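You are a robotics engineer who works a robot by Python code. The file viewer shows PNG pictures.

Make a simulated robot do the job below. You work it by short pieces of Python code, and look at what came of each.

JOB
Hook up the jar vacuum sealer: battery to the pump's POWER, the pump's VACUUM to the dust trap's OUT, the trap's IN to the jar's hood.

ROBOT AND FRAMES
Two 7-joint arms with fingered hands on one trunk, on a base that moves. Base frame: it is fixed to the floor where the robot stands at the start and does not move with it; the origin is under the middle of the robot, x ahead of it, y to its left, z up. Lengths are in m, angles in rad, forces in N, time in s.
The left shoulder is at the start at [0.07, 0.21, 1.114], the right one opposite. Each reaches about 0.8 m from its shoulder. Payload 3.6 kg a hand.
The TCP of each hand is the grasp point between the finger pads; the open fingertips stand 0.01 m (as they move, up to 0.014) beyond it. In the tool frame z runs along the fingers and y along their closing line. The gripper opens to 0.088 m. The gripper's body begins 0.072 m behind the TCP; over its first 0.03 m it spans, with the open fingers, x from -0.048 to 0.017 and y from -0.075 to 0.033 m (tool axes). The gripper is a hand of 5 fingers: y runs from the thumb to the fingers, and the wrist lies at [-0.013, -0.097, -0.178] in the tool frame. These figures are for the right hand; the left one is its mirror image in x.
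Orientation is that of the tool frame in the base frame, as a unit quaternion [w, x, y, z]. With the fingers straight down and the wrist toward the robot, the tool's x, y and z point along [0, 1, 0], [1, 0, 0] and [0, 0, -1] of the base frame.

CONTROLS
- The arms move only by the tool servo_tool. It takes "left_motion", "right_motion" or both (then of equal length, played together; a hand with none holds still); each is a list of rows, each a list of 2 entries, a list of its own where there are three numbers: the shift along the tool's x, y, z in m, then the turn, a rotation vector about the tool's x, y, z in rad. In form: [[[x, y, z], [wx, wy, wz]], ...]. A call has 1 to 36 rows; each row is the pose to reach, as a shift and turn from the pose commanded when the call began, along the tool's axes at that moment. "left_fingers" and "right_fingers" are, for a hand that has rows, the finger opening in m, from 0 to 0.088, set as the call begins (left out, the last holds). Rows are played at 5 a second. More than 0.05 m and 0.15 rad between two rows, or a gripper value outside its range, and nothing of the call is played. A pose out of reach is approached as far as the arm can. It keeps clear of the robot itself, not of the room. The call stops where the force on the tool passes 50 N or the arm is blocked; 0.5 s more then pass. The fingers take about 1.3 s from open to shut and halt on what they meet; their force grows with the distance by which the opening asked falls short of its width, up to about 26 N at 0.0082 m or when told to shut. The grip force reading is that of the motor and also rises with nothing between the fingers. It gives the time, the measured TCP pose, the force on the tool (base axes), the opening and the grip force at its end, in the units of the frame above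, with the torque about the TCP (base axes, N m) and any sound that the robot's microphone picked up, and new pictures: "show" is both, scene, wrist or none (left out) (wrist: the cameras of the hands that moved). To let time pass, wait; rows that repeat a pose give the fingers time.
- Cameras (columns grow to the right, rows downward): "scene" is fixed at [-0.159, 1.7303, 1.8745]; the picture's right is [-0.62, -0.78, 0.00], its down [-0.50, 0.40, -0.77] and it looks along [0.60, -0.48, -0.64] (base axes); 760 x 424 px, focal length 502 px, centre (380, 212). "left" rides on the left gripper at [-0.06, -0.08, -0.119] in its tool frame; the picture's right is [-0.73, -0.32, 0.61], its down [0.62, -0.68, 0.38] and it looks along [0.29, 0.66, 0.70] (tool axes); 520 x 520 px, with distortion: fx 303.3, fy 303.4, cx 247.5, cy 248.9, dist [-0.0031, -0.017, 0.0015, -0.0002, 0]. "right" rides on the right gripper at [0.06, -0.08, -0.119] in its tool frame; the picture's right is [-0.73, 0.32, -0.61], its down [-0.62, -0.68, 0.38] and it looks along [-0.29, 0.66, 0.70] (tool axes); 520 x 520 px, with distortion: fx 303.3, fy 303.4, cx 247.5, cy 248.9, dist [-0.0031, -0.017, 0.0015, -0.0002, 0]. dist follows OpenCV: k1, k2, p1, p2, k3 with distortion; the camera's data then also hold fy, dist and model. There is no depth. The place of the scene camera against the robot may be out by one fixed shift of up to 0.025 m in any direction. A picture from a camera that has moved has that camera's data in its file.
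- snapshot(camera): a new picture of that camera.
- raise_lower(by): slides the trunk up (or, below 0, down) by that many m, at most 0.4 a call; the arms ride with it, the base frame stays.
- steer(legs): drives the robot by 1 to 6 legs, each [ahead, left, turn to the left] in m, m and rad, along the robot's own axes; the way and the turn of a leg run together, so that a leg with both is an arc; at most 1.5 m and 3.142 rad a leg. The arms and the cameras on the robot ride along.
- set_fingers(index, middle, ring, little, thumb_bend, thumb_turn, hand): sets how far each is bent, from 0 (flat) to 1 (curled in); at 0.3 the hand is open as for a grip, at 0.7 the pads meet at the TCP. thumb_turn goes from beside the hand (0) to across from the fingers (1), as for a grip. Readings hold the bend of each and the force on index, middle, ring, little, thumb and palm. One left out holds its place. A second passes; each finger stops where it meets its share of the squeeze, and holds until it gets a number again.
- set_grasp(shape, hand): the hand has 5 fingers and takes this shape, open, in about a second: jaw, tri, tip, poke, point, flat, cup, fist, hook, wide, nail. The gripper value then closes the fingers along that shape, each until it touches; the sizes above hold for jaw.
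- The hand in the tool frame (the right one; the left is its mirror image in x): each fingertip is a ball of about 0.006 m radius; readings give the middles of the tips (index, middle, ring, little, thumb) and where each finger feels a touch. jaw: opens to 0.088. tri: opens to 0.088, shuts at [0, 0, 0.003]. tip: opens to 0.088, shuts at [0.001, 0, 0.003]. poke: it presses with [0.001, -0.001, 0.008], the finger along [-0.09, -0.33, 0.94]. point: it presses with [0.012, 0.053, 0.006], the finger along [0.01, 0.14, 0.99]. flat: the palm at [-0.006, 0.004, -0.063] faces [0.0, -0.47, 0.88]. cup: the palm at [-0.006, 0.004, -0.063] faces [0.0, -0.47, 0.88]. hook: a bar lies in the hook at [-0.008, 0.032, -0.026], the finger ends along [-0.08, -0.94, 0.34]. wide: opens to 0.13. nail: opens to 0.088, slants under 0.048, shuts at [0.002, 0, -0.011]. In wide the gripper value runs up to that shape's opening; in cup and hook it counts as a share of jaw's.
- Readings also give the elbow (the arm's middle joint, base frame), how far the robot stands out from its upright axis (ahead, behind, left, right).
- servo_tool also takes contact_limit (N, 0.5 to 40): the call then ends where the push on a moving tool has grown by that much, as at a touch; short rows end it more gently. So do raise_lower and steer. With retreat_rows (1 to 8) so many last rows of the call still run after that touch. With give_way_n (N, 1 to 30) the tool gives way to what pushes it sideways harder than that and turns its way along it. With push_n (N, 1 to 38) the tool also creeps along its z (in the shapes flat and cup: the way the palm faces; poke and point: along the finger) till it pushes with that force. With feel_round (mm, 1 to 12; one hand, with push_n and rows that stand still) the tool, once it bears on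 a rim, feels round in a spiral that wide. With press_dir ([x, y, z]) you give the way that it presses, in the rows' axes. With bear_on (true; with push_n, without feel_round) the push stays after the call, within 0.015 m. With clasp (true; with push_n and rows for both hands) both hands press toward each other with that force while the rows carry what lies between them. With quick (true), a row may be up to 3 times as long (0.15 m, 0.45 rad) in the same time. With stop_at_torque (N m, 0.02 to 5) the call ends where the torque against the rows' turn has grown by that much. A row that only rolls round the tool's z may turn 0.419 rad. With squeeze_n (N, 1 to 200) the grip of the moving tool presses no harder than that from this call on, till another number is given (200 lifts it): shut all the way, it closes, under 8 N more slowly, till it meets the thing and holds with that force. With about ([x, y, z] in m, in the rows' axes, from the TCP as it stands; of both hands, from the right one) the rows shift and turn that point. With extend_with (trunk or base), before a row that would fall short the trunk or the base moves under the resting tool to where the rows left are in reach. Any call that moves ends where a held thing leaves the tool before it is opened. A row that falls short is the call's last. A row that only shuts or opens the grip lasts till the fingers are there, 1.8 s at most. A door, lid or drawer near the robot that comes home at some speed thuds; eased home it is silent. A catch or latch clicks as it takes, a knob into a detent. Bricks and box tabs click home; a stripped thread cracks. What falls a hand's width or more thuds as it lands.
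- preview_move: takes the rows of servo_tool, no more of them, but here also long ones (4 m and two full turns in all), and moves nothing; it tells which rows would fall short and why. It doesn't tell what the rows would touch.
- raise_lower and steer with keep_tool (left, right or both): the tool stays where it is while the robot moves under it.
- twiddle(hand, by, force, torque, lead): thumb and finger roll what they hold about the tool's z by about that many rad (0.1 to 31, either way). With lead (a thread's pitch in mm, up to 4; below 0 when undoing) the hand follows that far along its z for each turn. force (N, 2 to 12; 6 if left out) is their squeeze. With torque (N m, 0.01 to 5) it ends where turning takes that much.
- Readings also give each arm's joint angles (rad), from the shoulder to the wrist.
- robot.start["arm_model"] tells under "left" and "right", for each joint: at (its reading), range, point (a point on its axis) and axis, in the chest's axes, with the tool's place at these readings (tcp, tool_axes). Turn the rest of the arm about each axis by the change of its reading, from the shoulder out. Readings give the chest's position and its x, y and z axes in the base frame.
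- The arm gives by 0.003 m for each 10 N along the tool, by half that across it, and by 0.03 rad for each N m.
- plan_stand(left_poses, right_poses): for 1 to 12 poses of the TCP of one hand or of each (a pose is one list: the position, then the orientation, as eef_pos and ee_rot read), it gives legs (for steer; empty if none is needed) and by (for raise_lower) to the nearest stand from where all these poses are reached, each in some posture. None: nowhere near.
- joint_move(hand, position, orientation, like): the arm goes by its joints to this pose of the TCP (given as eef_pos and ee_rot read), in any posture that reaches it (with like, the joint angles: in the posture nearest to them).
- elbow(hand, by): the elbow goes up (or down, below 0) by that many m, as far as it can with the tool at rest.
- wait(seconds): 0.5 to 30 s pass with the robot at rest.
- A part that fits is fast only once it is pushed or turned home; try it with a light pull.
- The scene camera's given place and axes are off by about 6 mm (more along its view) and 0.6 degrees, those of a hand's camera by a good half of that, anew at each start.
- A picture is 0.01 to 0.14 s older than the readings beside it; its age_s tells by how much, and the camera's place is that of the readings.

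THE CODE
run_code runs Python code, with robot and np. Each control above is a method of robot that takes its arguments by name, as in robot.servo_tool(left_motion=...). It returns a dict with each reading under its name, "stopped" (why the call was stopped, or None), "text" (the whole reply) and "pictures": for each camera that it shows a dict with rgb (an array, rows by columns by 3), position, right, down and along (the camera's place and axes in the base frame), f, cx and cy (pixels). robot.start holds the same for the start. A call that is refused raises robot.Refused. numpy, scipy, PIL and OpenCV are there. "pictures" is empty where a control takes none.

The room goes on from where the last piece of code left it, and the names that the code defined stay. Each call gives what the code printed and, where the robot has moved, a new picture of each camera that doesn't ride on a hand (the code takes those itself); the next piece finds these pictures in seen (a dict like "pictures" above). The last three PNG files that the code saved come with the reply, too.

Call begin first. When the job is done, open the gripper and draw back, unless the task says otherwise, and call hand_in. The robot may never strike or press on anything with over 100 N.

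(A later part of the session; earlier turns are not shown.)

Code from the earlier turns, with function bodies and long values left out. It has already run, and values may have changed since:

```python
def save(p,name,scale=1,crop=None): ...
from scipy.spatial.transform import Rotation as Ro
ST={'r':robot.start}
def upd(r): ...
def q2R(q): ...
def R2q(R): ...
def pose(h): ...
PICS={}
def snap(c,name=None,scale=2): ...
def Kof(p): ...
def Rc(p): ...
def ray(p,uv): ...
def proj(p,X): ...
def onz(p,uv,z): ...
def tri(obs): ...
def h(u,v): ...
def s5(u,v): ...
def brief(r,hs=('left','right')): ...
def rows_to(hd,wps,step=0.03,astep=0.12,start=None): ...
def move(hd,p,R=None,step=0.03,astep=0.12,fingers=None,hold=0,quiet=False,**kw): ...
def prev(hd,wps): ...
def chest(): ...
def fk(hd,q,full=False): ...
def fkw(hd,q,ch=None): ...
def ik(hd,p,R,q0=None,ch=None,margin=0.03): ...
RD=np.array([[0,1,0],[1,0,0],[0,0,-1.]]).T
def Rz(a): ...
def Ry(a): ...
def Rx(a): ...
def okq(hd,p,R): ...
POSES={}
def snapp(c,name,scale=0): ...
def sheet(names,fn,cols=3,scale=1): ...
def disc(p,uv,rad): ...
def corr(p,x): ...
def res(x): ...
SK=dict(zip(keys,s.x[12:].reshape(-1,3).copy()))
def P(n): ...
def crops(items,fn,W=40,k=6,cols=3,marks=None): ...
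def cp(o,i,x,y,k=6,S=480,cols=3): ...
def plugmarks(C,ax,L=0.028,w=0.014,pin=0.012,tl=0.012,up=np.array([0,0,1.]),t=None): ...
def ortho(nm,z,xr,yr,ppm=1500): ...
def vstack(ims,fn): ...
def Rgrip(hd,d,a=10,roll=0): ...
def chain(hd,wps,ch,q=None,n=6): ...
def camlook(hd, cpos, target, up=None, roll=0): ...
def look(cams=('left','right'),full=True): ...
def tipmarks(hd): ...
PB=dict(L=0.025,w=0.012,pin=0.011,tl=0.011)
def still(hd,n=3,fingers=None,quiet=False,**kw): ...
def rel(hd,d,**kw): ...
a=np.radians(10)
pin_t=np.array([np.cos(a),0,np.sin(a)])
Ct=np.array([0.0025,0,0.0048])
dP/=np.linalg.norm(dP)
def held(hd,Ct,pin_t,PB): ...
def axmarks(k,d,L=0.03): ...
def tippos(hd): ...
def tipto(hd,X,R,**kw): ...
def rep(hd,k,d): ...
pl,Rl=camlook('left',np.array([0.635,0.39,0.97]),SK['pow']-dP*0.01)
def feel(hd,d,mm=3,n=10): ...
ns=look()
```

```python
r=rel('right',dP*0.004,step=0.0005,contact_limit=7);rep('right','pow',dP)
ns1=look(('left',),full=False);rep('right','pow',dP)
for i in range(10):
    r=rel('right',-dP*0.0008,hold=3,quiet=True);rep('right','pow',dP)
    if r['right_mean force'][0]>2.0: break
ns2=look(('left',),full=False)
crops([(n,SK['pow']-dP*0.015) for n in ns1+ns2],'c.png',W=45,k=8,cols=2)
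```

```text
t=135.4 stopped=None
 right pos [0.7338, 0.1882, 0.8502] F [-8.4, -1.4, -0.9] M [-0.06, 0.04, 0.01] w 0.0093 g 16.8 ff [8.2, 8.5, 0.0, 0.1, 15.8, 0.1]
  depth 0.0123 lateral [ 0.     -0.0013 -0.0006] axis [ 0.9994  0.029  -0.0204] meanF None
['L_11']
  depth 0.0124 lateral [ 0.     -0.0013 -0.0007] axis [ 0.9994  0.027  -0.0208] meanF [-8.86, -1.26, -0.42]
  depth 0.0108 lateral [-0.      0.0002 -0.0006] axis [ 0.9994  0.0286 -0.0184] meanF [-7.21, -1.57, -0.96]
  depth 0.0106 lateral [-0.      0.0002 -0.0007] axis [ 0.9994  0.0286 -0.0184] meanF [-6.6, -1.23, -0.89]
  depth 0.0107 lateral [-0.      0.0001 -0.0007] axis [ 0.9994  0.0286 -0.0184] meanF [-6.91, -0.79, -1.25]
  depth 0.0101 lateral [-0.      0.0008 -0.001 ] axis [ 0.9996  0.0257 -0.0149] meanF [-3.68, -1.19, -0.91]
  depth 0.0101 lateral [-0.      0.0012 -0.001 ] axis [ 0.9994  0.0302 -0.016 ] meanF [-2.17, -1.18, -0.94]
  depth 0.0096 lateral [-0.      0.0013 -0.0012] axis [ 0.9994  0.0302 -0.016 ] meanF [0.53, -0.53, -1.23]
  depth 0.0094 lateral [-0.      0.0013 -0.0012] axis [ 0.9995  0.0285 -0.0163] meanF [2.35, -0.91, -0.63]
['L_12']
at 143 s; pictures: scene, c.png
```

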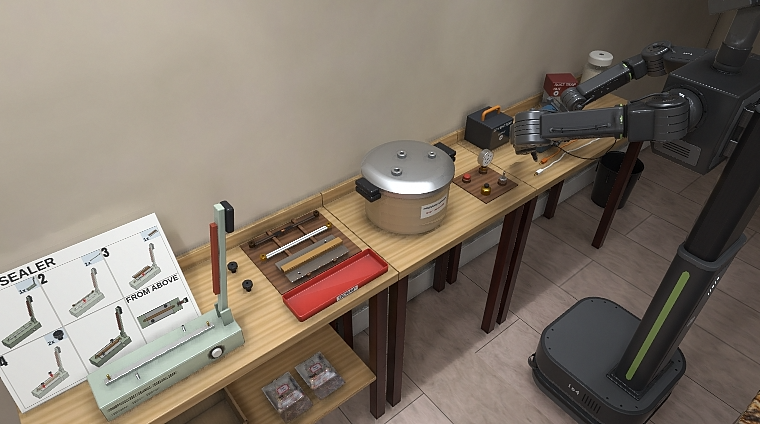

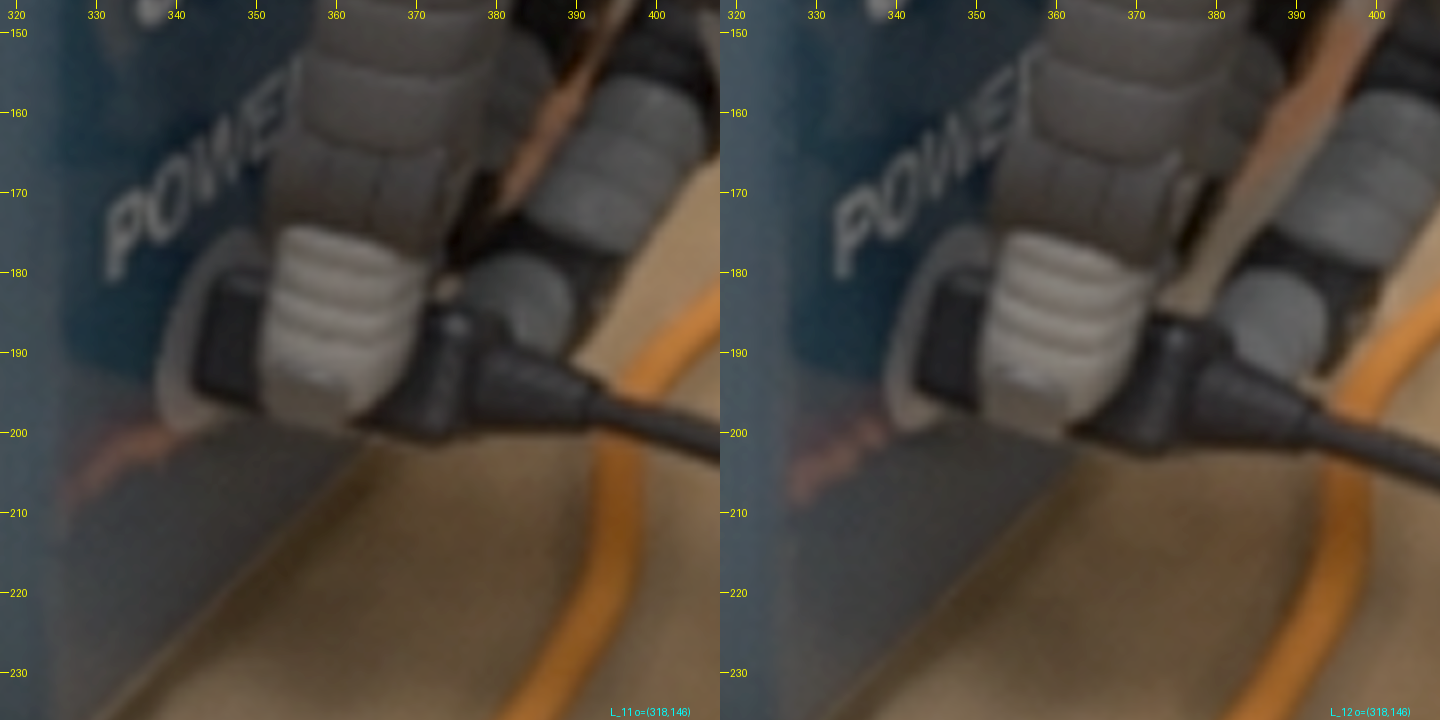

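```python
r=rel('right',dP*0.0005,hold=1)
r=still('right',5,fingers=0.028)
p,R=pose('right')
r=move('right',p-R[:,2]*0.05-dP*0.008,R,step=0.01)
ns=look()
crops([(n,SK['pow']-dP*0.015) for n in ns],'c.png',W=45,k=8,cols=2,marks=plugmarks(SK['pow']-dP*0.0125,dP,up=-R[:,2],**PB))
```

```text
t=143.6 stopped=None
 right pos [0.7308, 0.1907, 0.8495] F [3.0, -0.7, -0.7] M [0.01, -0.02, 0.04] w 0.0084 g 14.7 ff [8.3, 5.8, 0.0, 0.0, 13.1, 0.0]
t=145.8 stopped=None
 right pos [0.7298, 0.1902, 0.8497] F [0.5, 0.5, 0.0] M [-0.04, 0.02, 0.04] w 0.0262 g 0.0 ff [0.0, 0.0, 0.1, 0.0, 0.0, 0.0]
t=147.5 stopped=None
 right pos [0.7143, 0.1682, 0.8944] F [-0.4, 0.4, 0.0] M [0.02, 0.03, 0.02] w 0.0262 g 0.1 ff [0.0, 0.1, 0.0, 0.1, 0.0, 0.1]
['L_13', 'R_13']
at 148 s; pictures: scene, full.png, c.png
```

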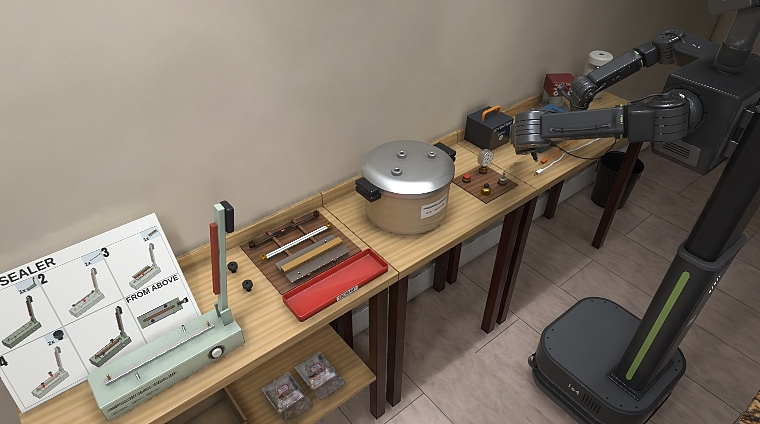

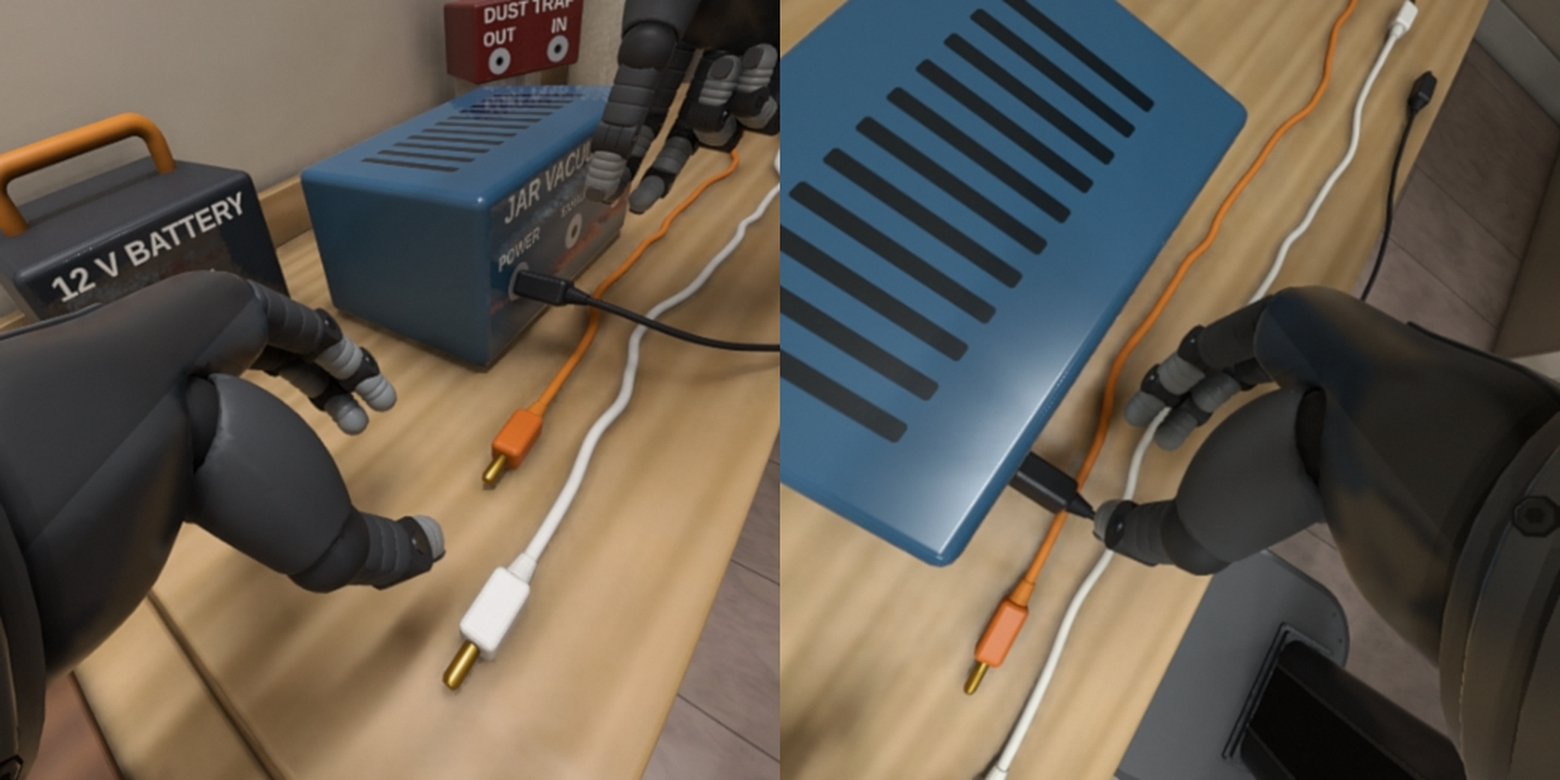

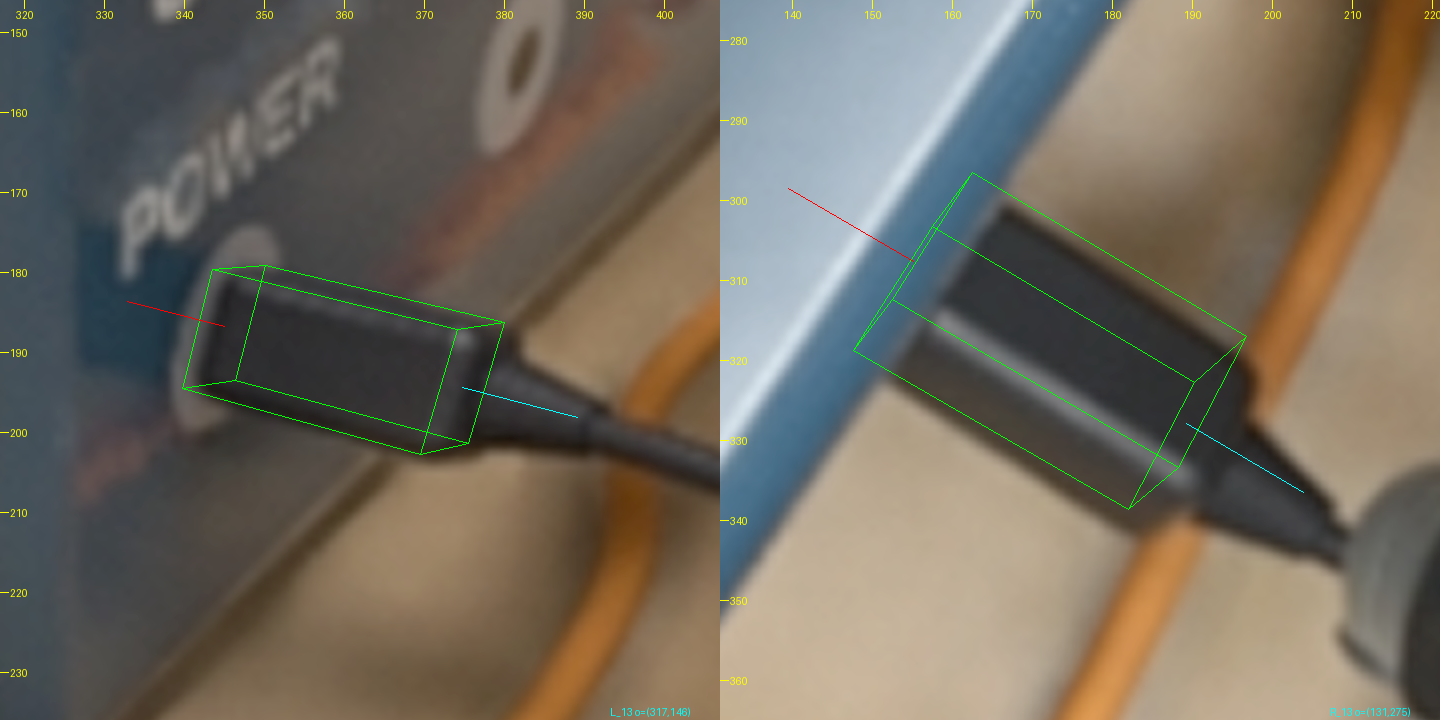

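```python
r=move('right',[0.62,0.08,1.0],Rgrip('right',[0,1,0]))
r=rel('left',[-0.01,0,0.08])
r=move('left',[0.64,0.45,0.99],Rgrip('left',[0,-1,0]),fingers=0.028)
def drive(x,y,th=0.0):
    bx,by,bt=ST['r']['robot x, y, heading'];c,s_=np.cos(bt),np.sin(bt);dx,dy=x-bx,y-by
    legs=[[float(c*dx+s_*dy),float(-s_*dx+c*dy),0.0]]
    if abs(th-bt)>0.03: legs.append([0,0,float(th-bt)])
    r=upd(robot.steer(legs=legs));brief(r);print(r['robot x, y, heading'],r['stands out']);return r
r=drive(0.19,-0.33)
r=move('left',[0.652,-0.21,0.88],Rgrip('left',[0,-1,0]),hold=1)
ns=look()
vstack([ortho(ns[0],0.808,(0.6,0.72),(-0.3,-0.12),5000)],'o.png')
```

```text
t=151.4 stopped=None
 right pos [0.6207, 0.0801, 1.0009] F [-0.3, 0.1, 0.1] M [-0.01, 0.0, 0.03] w 0.0262 g 0.1 ff [0.1, 0.0, 0.1, 0.0, 0.0, 0.1]
t=153.3 stopped=None
 left pos [0.7058, 0.333, 0.9429] F [0.6, -0.4, -0.1] M [-0.01, 0.0, -0.03] w 0.0400 g 0.2 ff [0.0, 0.1, 0.0, 0.0, 0.0, 0.1]
t=155.6 stopped=None
 left pos [0.6383, 0.4519, 0.9881] F [0.5, -0.9, -0.1] M [0.01, 0.01, -0.01] w 0.0289 g 0.1 ff [0.1, 0.0, 0.0, 0.1, 0.1, 0.0]
t=159.6 stopped=None
 left pos [0.6363, -0.2112, 0.9879] F [-0.4, 0.1, -0.1] M [0.0, 0.0, 0.02] w 0.0289 g 0.2 ff [0.1, 0.0, 0.0, 0.1, 0.0, 0.1]
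 right pos [0.6191, -0.5823, 0.9999] F [-0.1, -0.4, 0.1] M [-0.01, 0.0, 0.02] w 0.0262 g 0.0 ff [0.1, 0.0, 0.0, 0.0, 0.0, 0.0]
[0.1947, -0.3504, 0.009] [0.497, 0.267, 0.505, 0.574]
t=161.1 stopped=None
 left pos [0.6499, -0.2104, 0.8799] F [-0.5, -0.9, 0.9] M [-0.01, 0.0, -0.02] w 0.0289 g 0.1 ff [0.1, 0.0, 0.1, 0.0, 0.1, 0.0]
['L_14', 'R_14']
at 162 s; pictures: scene, full.png, o.png
```

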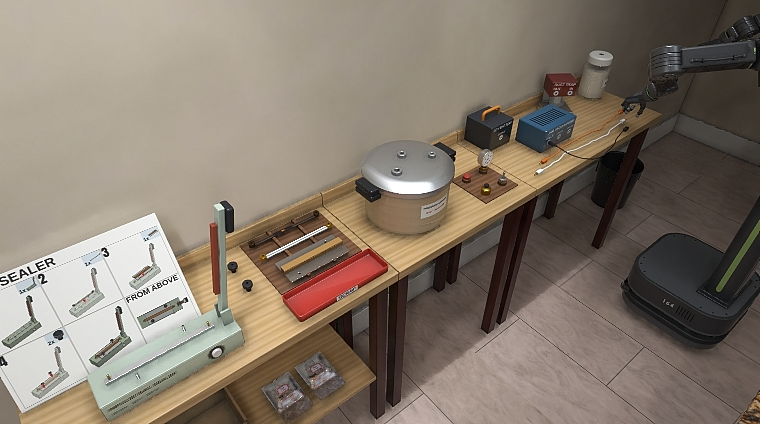

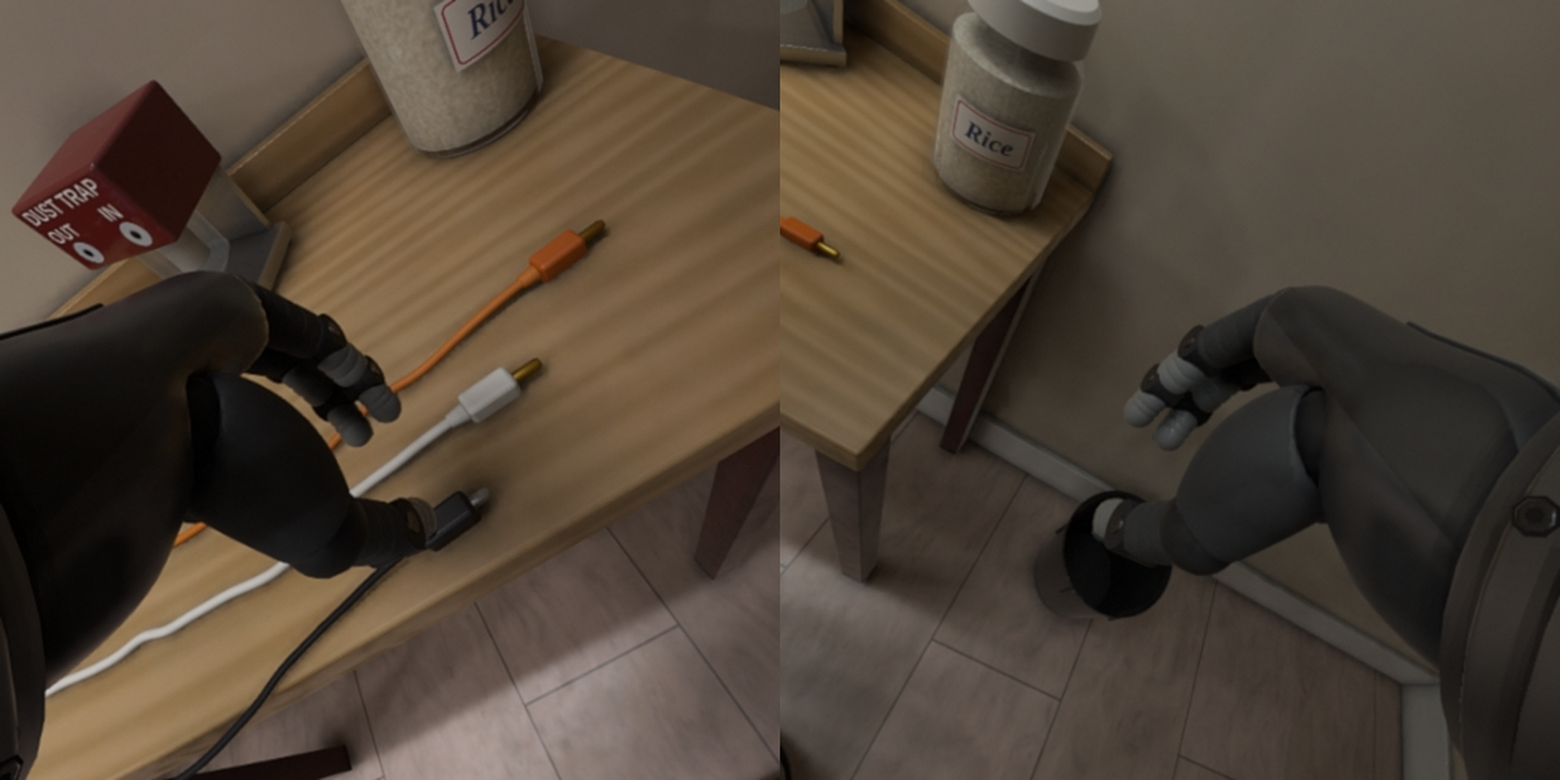

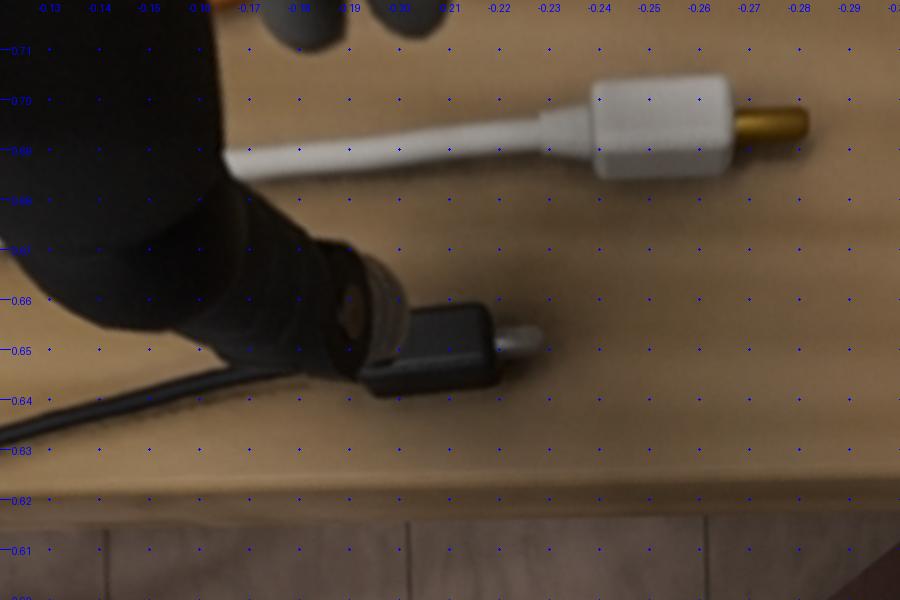

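```python
def unit(v): v=np.array(v,float);return v/np.linalg.norm(v)
def descend(hd,C,ax,back=0.0022,zt=0.8125,a=10):
    Rp=Rgrip(hd,ax,a);tg=np.array(C)-unit(ax)*back
    move(hd,[tg[0],tg[1],0.832],Rp,step=0.015,hold=2,quiet=True)
    move(hd,[tg[0],tg[1],0.822],Rp,step=0.005,hold=2,quiet=True)
    r=move(hd,[tg[0],tg[1],zt],Rp,step=0.002,contact_limit=3.0,hold=1)
    p,R=pose(hd);print('target',tg,'tips',p+np.array(r[hd+'_fingertips'])[[0,1,4]]@R.T)
    return r
Cb=np.array([0.6497,-0.2055,0.8079]);axb=unit([0.10,-1,0])
r=descend('left',Cb,axb)
ns=look(('left',),full=False)
crops([(n,Cb) for n in ns],'c.png',W=60,k=7,cols=1,marks=plugmarks(Cb,axb,**PB)+tipmarks('left'))
```

```text
t=165.7 stopped=None
 left pos [0.6496, -0.2031, 0.81] F [0.2, 0.3, 2.4] M [-0.01, -0.06, 0.01] w 0.0289 g 0.1 ff [0.0, 2.2, 0.1, 0.1, 0.1, 0.1]
target [ 0.6495 -0.2033  0.8079] tips [[ 0.6706 -0.2084  0.8083]
 [ 0.6688 -0.1957  0.8053]
 [ 0.6293 -0.2054  0.8066]]
['L_15']
at 166 s; pictures: scene, c.png
```

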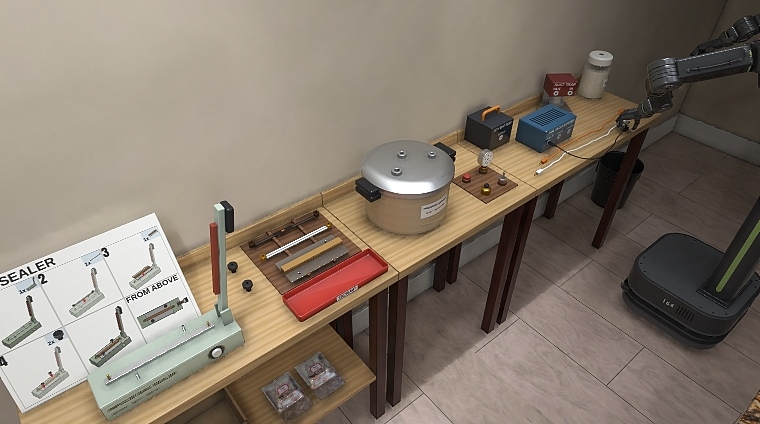

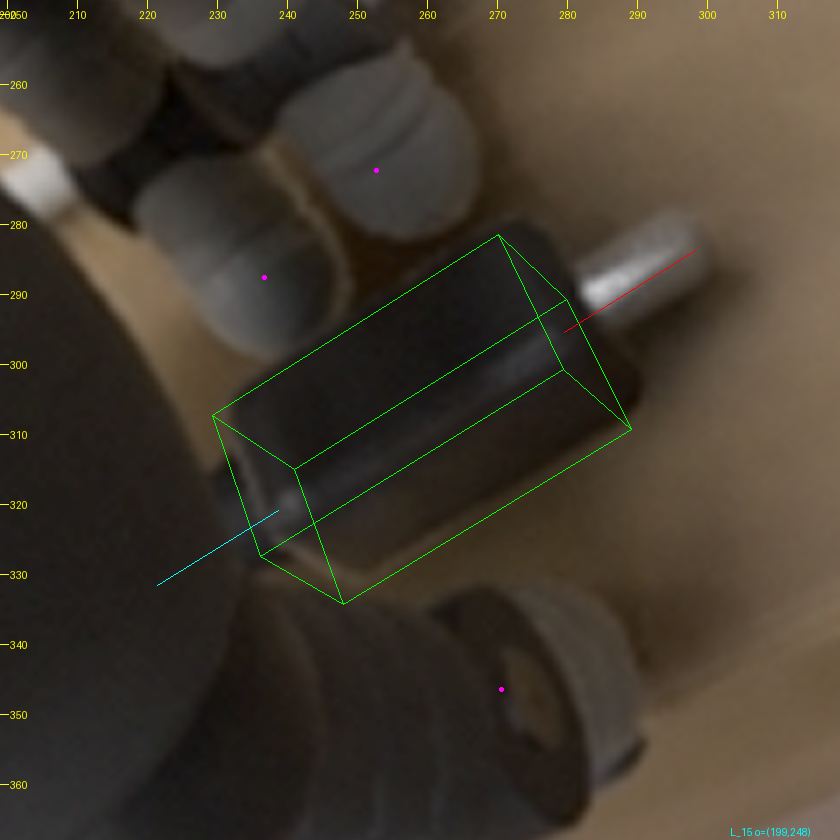

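```python
r=rel('left',axb*0.0013+[0,0,0.0013],hold=2)
r=still('left',6,fingers=0.003,squeeze_n=200);print(r['left_fingertips'])
r=rel('left',[0.005,0.01,0.04],step=0.008,hold=1);print(r['left_fingertips'])
ns=look(('left',),full=False)
pin_l=np.array([-np.cos(a),0,np.sin(a)]);Cl=np.array([-0.0025,0,0.0042])
crops([(n,pose('left')[0]) for n in ns],'c.png',W=60,k=7,cols=1,marks=held('left',Cl,pin_l,PB)+tipmarks('left'))
```

```text
t=167.1 stopped=None
 left pos [0.65, -0.2032, 0.812] F [0.0, 0.0, 2.8] M [0.04, -0.02, 0.02] w 0.0278 g 0.0 ff [0.1, 2.0, 0.1, 0.1, 0.0, 0.0]
t=169.4 stopped=None
 left pos [0.6502, -0.204, 0.8119] F [-0.5, 0.5, 0.6] M [0.01, 0.0, 0.0] w 0.0086 g 18.5 ff [9.3, 8.8, 0.1, 0.1, 18.2, 0.0]
[[-0.0062, 0.0103, 0.0028], [0.0092, 0.0092, 0.0032], [0.0208, -0.0045, -0.0537], [0.0309, -0.0047, -0.0593], [-0.0011, -0.0105, 0.0026]]
t=171.3 stopped=None
 left pos [0.6549, -0.1948, 0.8513] F [0.1, 0.7, -0.7] M [-0.02, 0.03, 0.01] w 0.0087 g 19.1 ff [8.0, 8.8, 0.0, 0.0, 16.7, 0.0]
[[-0.0069, 0.0099, 0.0028], [0.0086, 0.0106, 0.0029], [0.0211, -0.0045, -0.0556], [0.0313, -0.0055, -0.0601], [0.0006, -0.0098, 0.0012]]
['L_16']
at 172 s; pictures: scene, c.png
```

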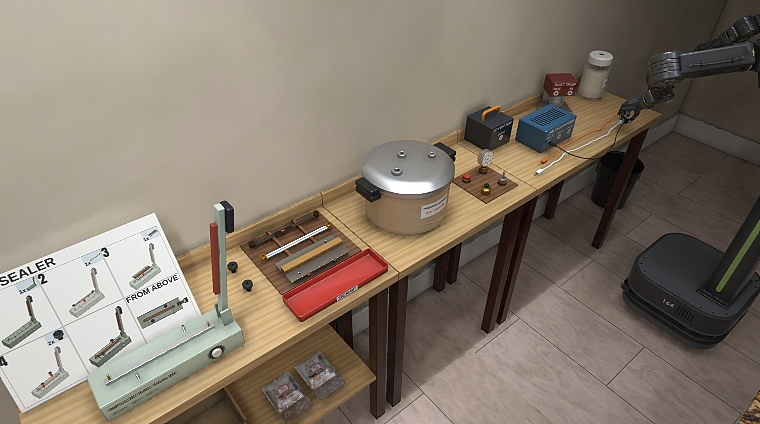

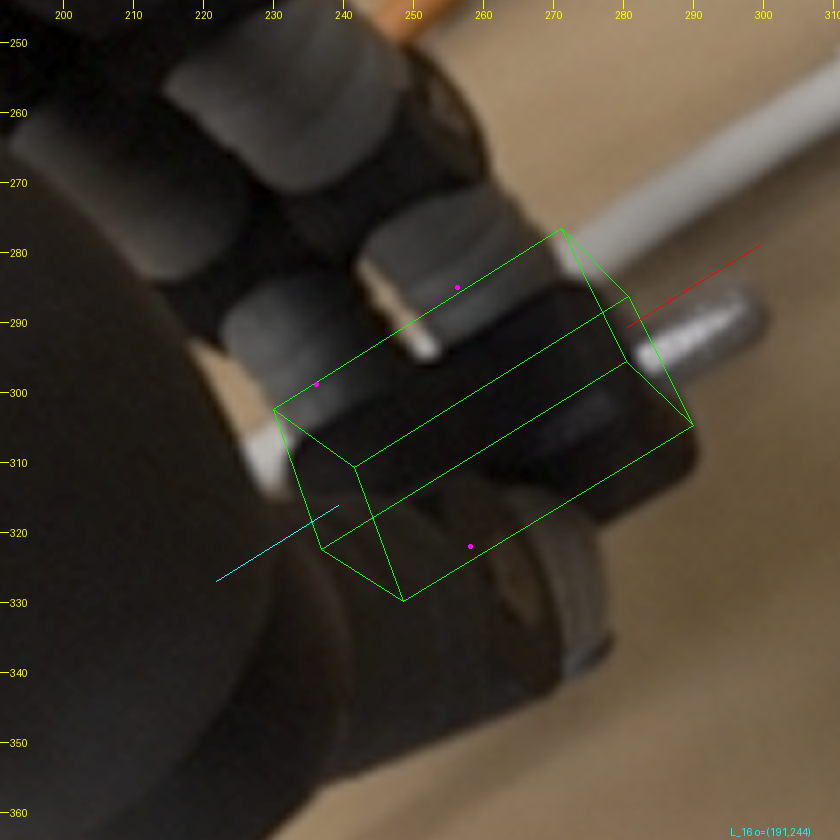

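```python
CT={}
for hd in ['left','right']:
    ns_=[n for n in POSES if n[0]==hd[0].upper()]
    t=np.mean([POSES[n][1].T@(PICS[n]['position']-POSES[n][0]) for n in ns_],0)
    Rm=Ro.from_matrix([POSES[n][1].T@Rc(PICS[n]) for n in ns_]).mean().as_matrix()
    CT[hd]=(t,Rm);print(hd,t,np.std([POSES[n][1].T@(PICS[n]['position']-POSES[n][0]) for n in ns_],0))
def toolpose(n):
    hd='left' if n[0]=='L' else 'right';t,Rm=CT[hd];p=PICS[n];U,_,Vt=np.linalg.svd(Rc(p)@Rm.T);R=U@Vt;return p['position']-R@t,R
vstack([ortho('L1',0.803,(0.84,0.92),(0.22,0.42),5000),ortho('R_1',0.803,(0.84,0.92),(0.22,0.42),5000)],'o.png')
dB=unit([1,0.02,0])
for base in [(0.30,0.10,1.27),(0.32,0.05,1.27),(0.32,0.1,1.22)]:
    ch=(np.array(base),np.eye(3));print(base)
    chain('left',[([0.72,0.30,1.0],Rgrip('left',[0,-1,0])),([0.75,0.30,1.0],Rgrip('left',dB,10,20)),([0.83,0.32,0.855],Rgrip('left',dB,10,20)),([0.862,0.32,0.855],Rgrip('left',dB,10,20))],ch)
```

```text
left [-0.0606 -0.0796 -0.1197] [0.0005 0.0009 0.0007]
right [ 0.0595 -0.0798 -0.1193] [0.0008 0.001  0.0006]
(0.3, 0.1, 1.27)
    [ 1.67  1.22 -2.08  2.38  0.61 -0.96  1.57] 0.0 0.0 elbow [0.5  0.59 1.27]
    [ 1.85  0.78 -2.16  2.08  1.34 -1.38  2.97] 0.0014 0.014 elbow [0.6  0.51 1.32]
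    [ 1.48  0.58 -2.19  1.51  1.21 -1.11  2.81] 0.0 0.0 elbow [0.63 0.46 1.23]
    [ 1.46  0.52 -2.16  1.35  1.28 -1.09  2.7 ] 0.0 0.0 elbow [0.64 0.44 1.22]
(0.32, 0.05, 1.27)
    [ 1.59  1.46 -2.    2.41  0.67 -0.88  1.34] 0.0 0.0 elbow [0.45 0.56 1.26]
    [ 1.9   0.96 -2.23  2.18  1.26 -1.38  2.91] 0.0 0.0 elbow [0.58 0.5  1.32]
    [ 1.53  0.72 -2.26  1.6   1.17 -1.05  2.8 ] 0.0 0.0 elbow [0.63 0.44 1.24]
    [ 1.51  0.65 -2.23  1.45  1.25 -1.03  2.69] 0.0 0.0 elbow [0.64 0.43 1.24]
(0.32, 0.1, 1.22)
    [ 1.04  1.31 -1.21  2.48  0.83 -1.2   1.31] 0.0033 0.014 elbow [0.48 0.6  1.18]
    [ 2.07  0.79 -2.24  2.18  1.48 -1.38  2.97] 0.002 0.019 elbow [0.6  0.51 1.32]
    [ 1.66  0.64 -2.26  1.71  1.26 -1.15  2.88] 0.0 0.0 elbow [0.65 0.48 1.22]
    [ 1.63  0.59 -2.23  1.56  1.32 -1.14  2.77] 0.0 0.0 elbow [0.66 0.46 1.22]
at 172 s; pictures: o.png
```

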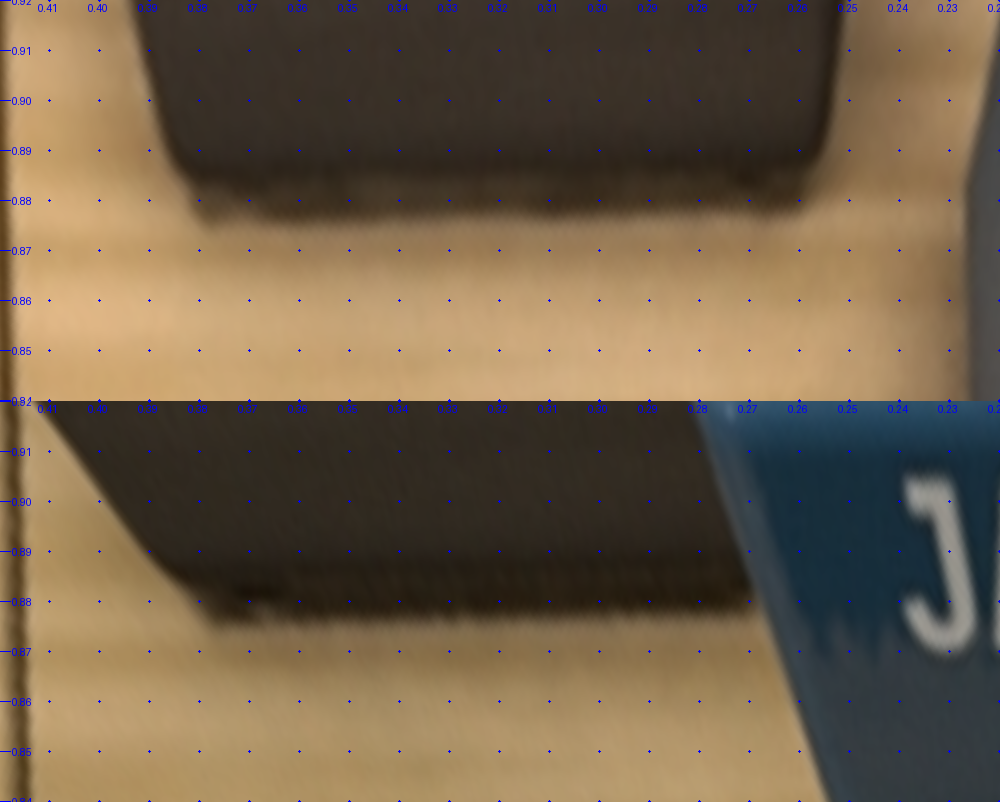

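```python
dB=unit([1,0.012,0])
Rb=Rgrip('left',dB,10,28)
print(prev('left',[([0.68,-0.13,0.96],Rgrip('left',axb)),([0.70,-0.12,0.98],Rb)]))
r=move('left',[0.68,-0.13,0.95],None,step=0.02)
r=move('left',[0.70,-0.12,0.97],Rb,astep=0.08);print(r['left_joint angles'])
r=move('right',[0.55,-0.50,1.02],Rz(20)@RD)
ns=look()
```

```text
every row is in reach
left fingertips at the last pose, as now bent (base frame): [[0.706, -0.112, 0.974], [0.692, -0.113, 0.972], [0.668, -0.1, 1.027], [0.658, -0.099, 1.03], [0.699, -0.129, 0.984]]
t=173.8 stopped=None
 left pos [0.6793, -0.129, 0.9493] F [-0.6, 0.1, -0.1] M [-0.01, 0.0, 0.05] w 0.0089 g 19.3 ff [8.3, 8.7, 0.0, 0.1, 17.2, 0.1]
t=178.3 stopped=None
 left pos [0.7003, -0.12, 0.9713] F [0.0, 0.5, -0.6] M [0.0, 0.0, -0.02] w 0.0089 g 18.9 ff [8.5, 8.2, 0.0, 0.0, 16.7, 0.1]
[1.623, 0.86, -1.986, 1.84, 1.279, -1.267, 2.724]
t=179.5 stopped=None
 right pos [0.5807, -0.5347, 1.0106] F [0.0, -0.5, -0.4] M [0.02, 0.01, 0.02] w 0.0262 g 0.1 ff [0.1, 0.0, 0.1, 0.1, 0.1, 0.1]
['L_17', 'R_17']
at 180 s; pictures: scene, full.png
```

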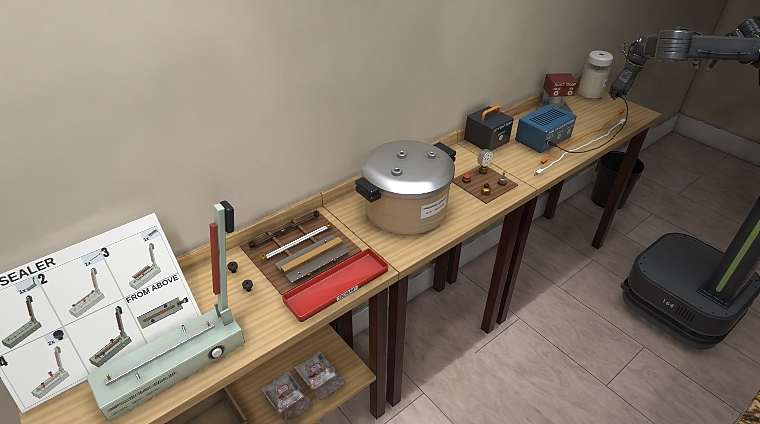

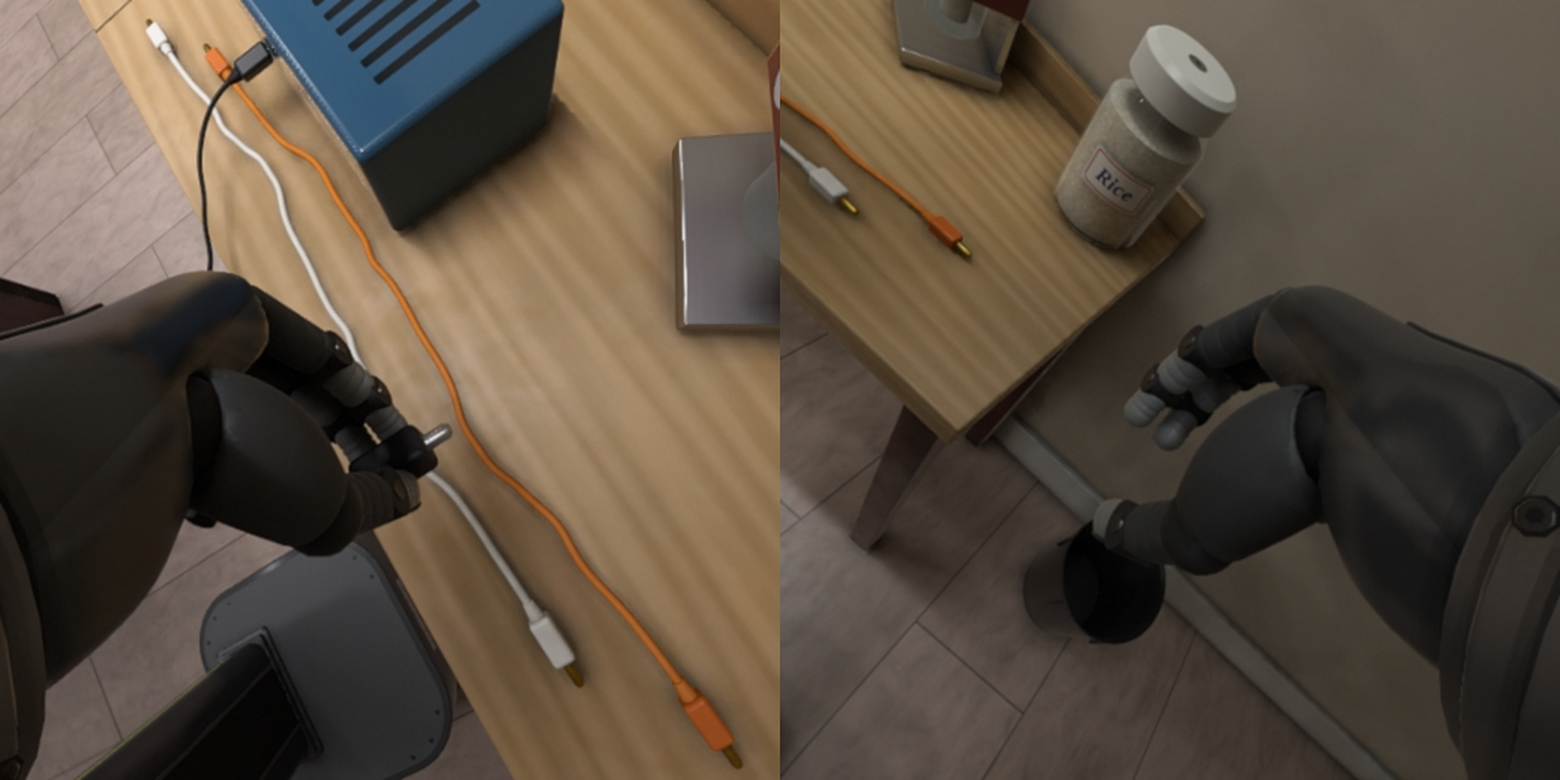

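```python
r=drive(0.195,-0.20)
r=upd(robot.raise_lower(by=0.08));brief(r)
r=drive(0.195,-0.03)
save(r['pictures']['scene'],'s1.png',4,(470,20,700,220))
r=drive(0.195,0.11)
save(r['pictures']['scene'],'s2.png',4,(470,20,700,220))
ns=look()
```

```text
t=181.9 stopped=None
 left pos [0.7013, 0.0296, 0.9699] F [0.1, 0.5, -0.4] M [0.0, -0.04, 0.02] w 0.0088 g 19.0 ff [8.5, 7.9, 0.1, 0.0, 16.4, 0.0]
 right pos [0.5796, -0.3856, 1.0117] F [0.1, -0.2, 1.0] M [0.01, -0.02, 0.04] w 0.0262 g 0.0 ff [0.1, 0.1, 0.0, 0.0, 0.0, 0.0]
[0.1954, -0.2026, 0.008] [0.564, 0.267, 0.502, 0.56]
t=183.4 stopped=None
 left pos [0.701, 0.027, 1.0496] F [0.2, 0.3, -0.3] M [-0.01, -0.01, 0.02] w 0.0084 g 18.1 ff [8.1, 8.4, 0.1, 0.1, 16.5, 0.1]
 right pos [0.5804, -0.3862, 1.0911] F [-0.1, 0.8, -0.8] M [0.04, -0.02, -0.02] w 0.0262 g 0.1 ff [0.1, 0.0, 0.0, 0.0, 0.1, 0.0]
t=185.8 stopped=None
 left pos [0.7006, 0.2032, 1.0503] F [-0.2, 0.5, -0.6] M [0.0, -0.03, -0.02] w 0.0084 g 17.8 ff [8.3, 8.2, 0.0, 0.1, 16.5, 0.0]
 right pos [0.5796, -0.212, 1.091] F [-0.4, 0.6, 0.1] M [0.04, 0.0, 0.01] w 0.0262 g 0.0 ff [0.0, 0.1, 0.0, 0.0, 0.0, 0.0]
[0.189, -0.029, 0.013] [0.565, 0.267, 0.499, 0.562]
t=188.4 stopped=None
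 left pos [0.7043, 0.3404, 1.0495] F [0.9, -0.3, -1.0] M [-0.02, -0.02, 0.04] w 0.0087 g 17.8 ff [8.5, 7.8, 0.1, 0.0, 16.0, 0.0]
 right pos [0.5841, -0.0736, 1.0907] F [0.1, 0.8, 0.4] M [0.01, 0.02, -0.01] w 0.0262 g 0.0 ff [0.0, 0.1, 0.0, 0.0, 0.1, 0.0]
[0.1965, 0.1162, 0.014] [0.565, 0.267, 0.499, 0.562]
['L_18', 'R_18']
at 189 s; pictures: scene, s1.png, s2.png, full.png
```

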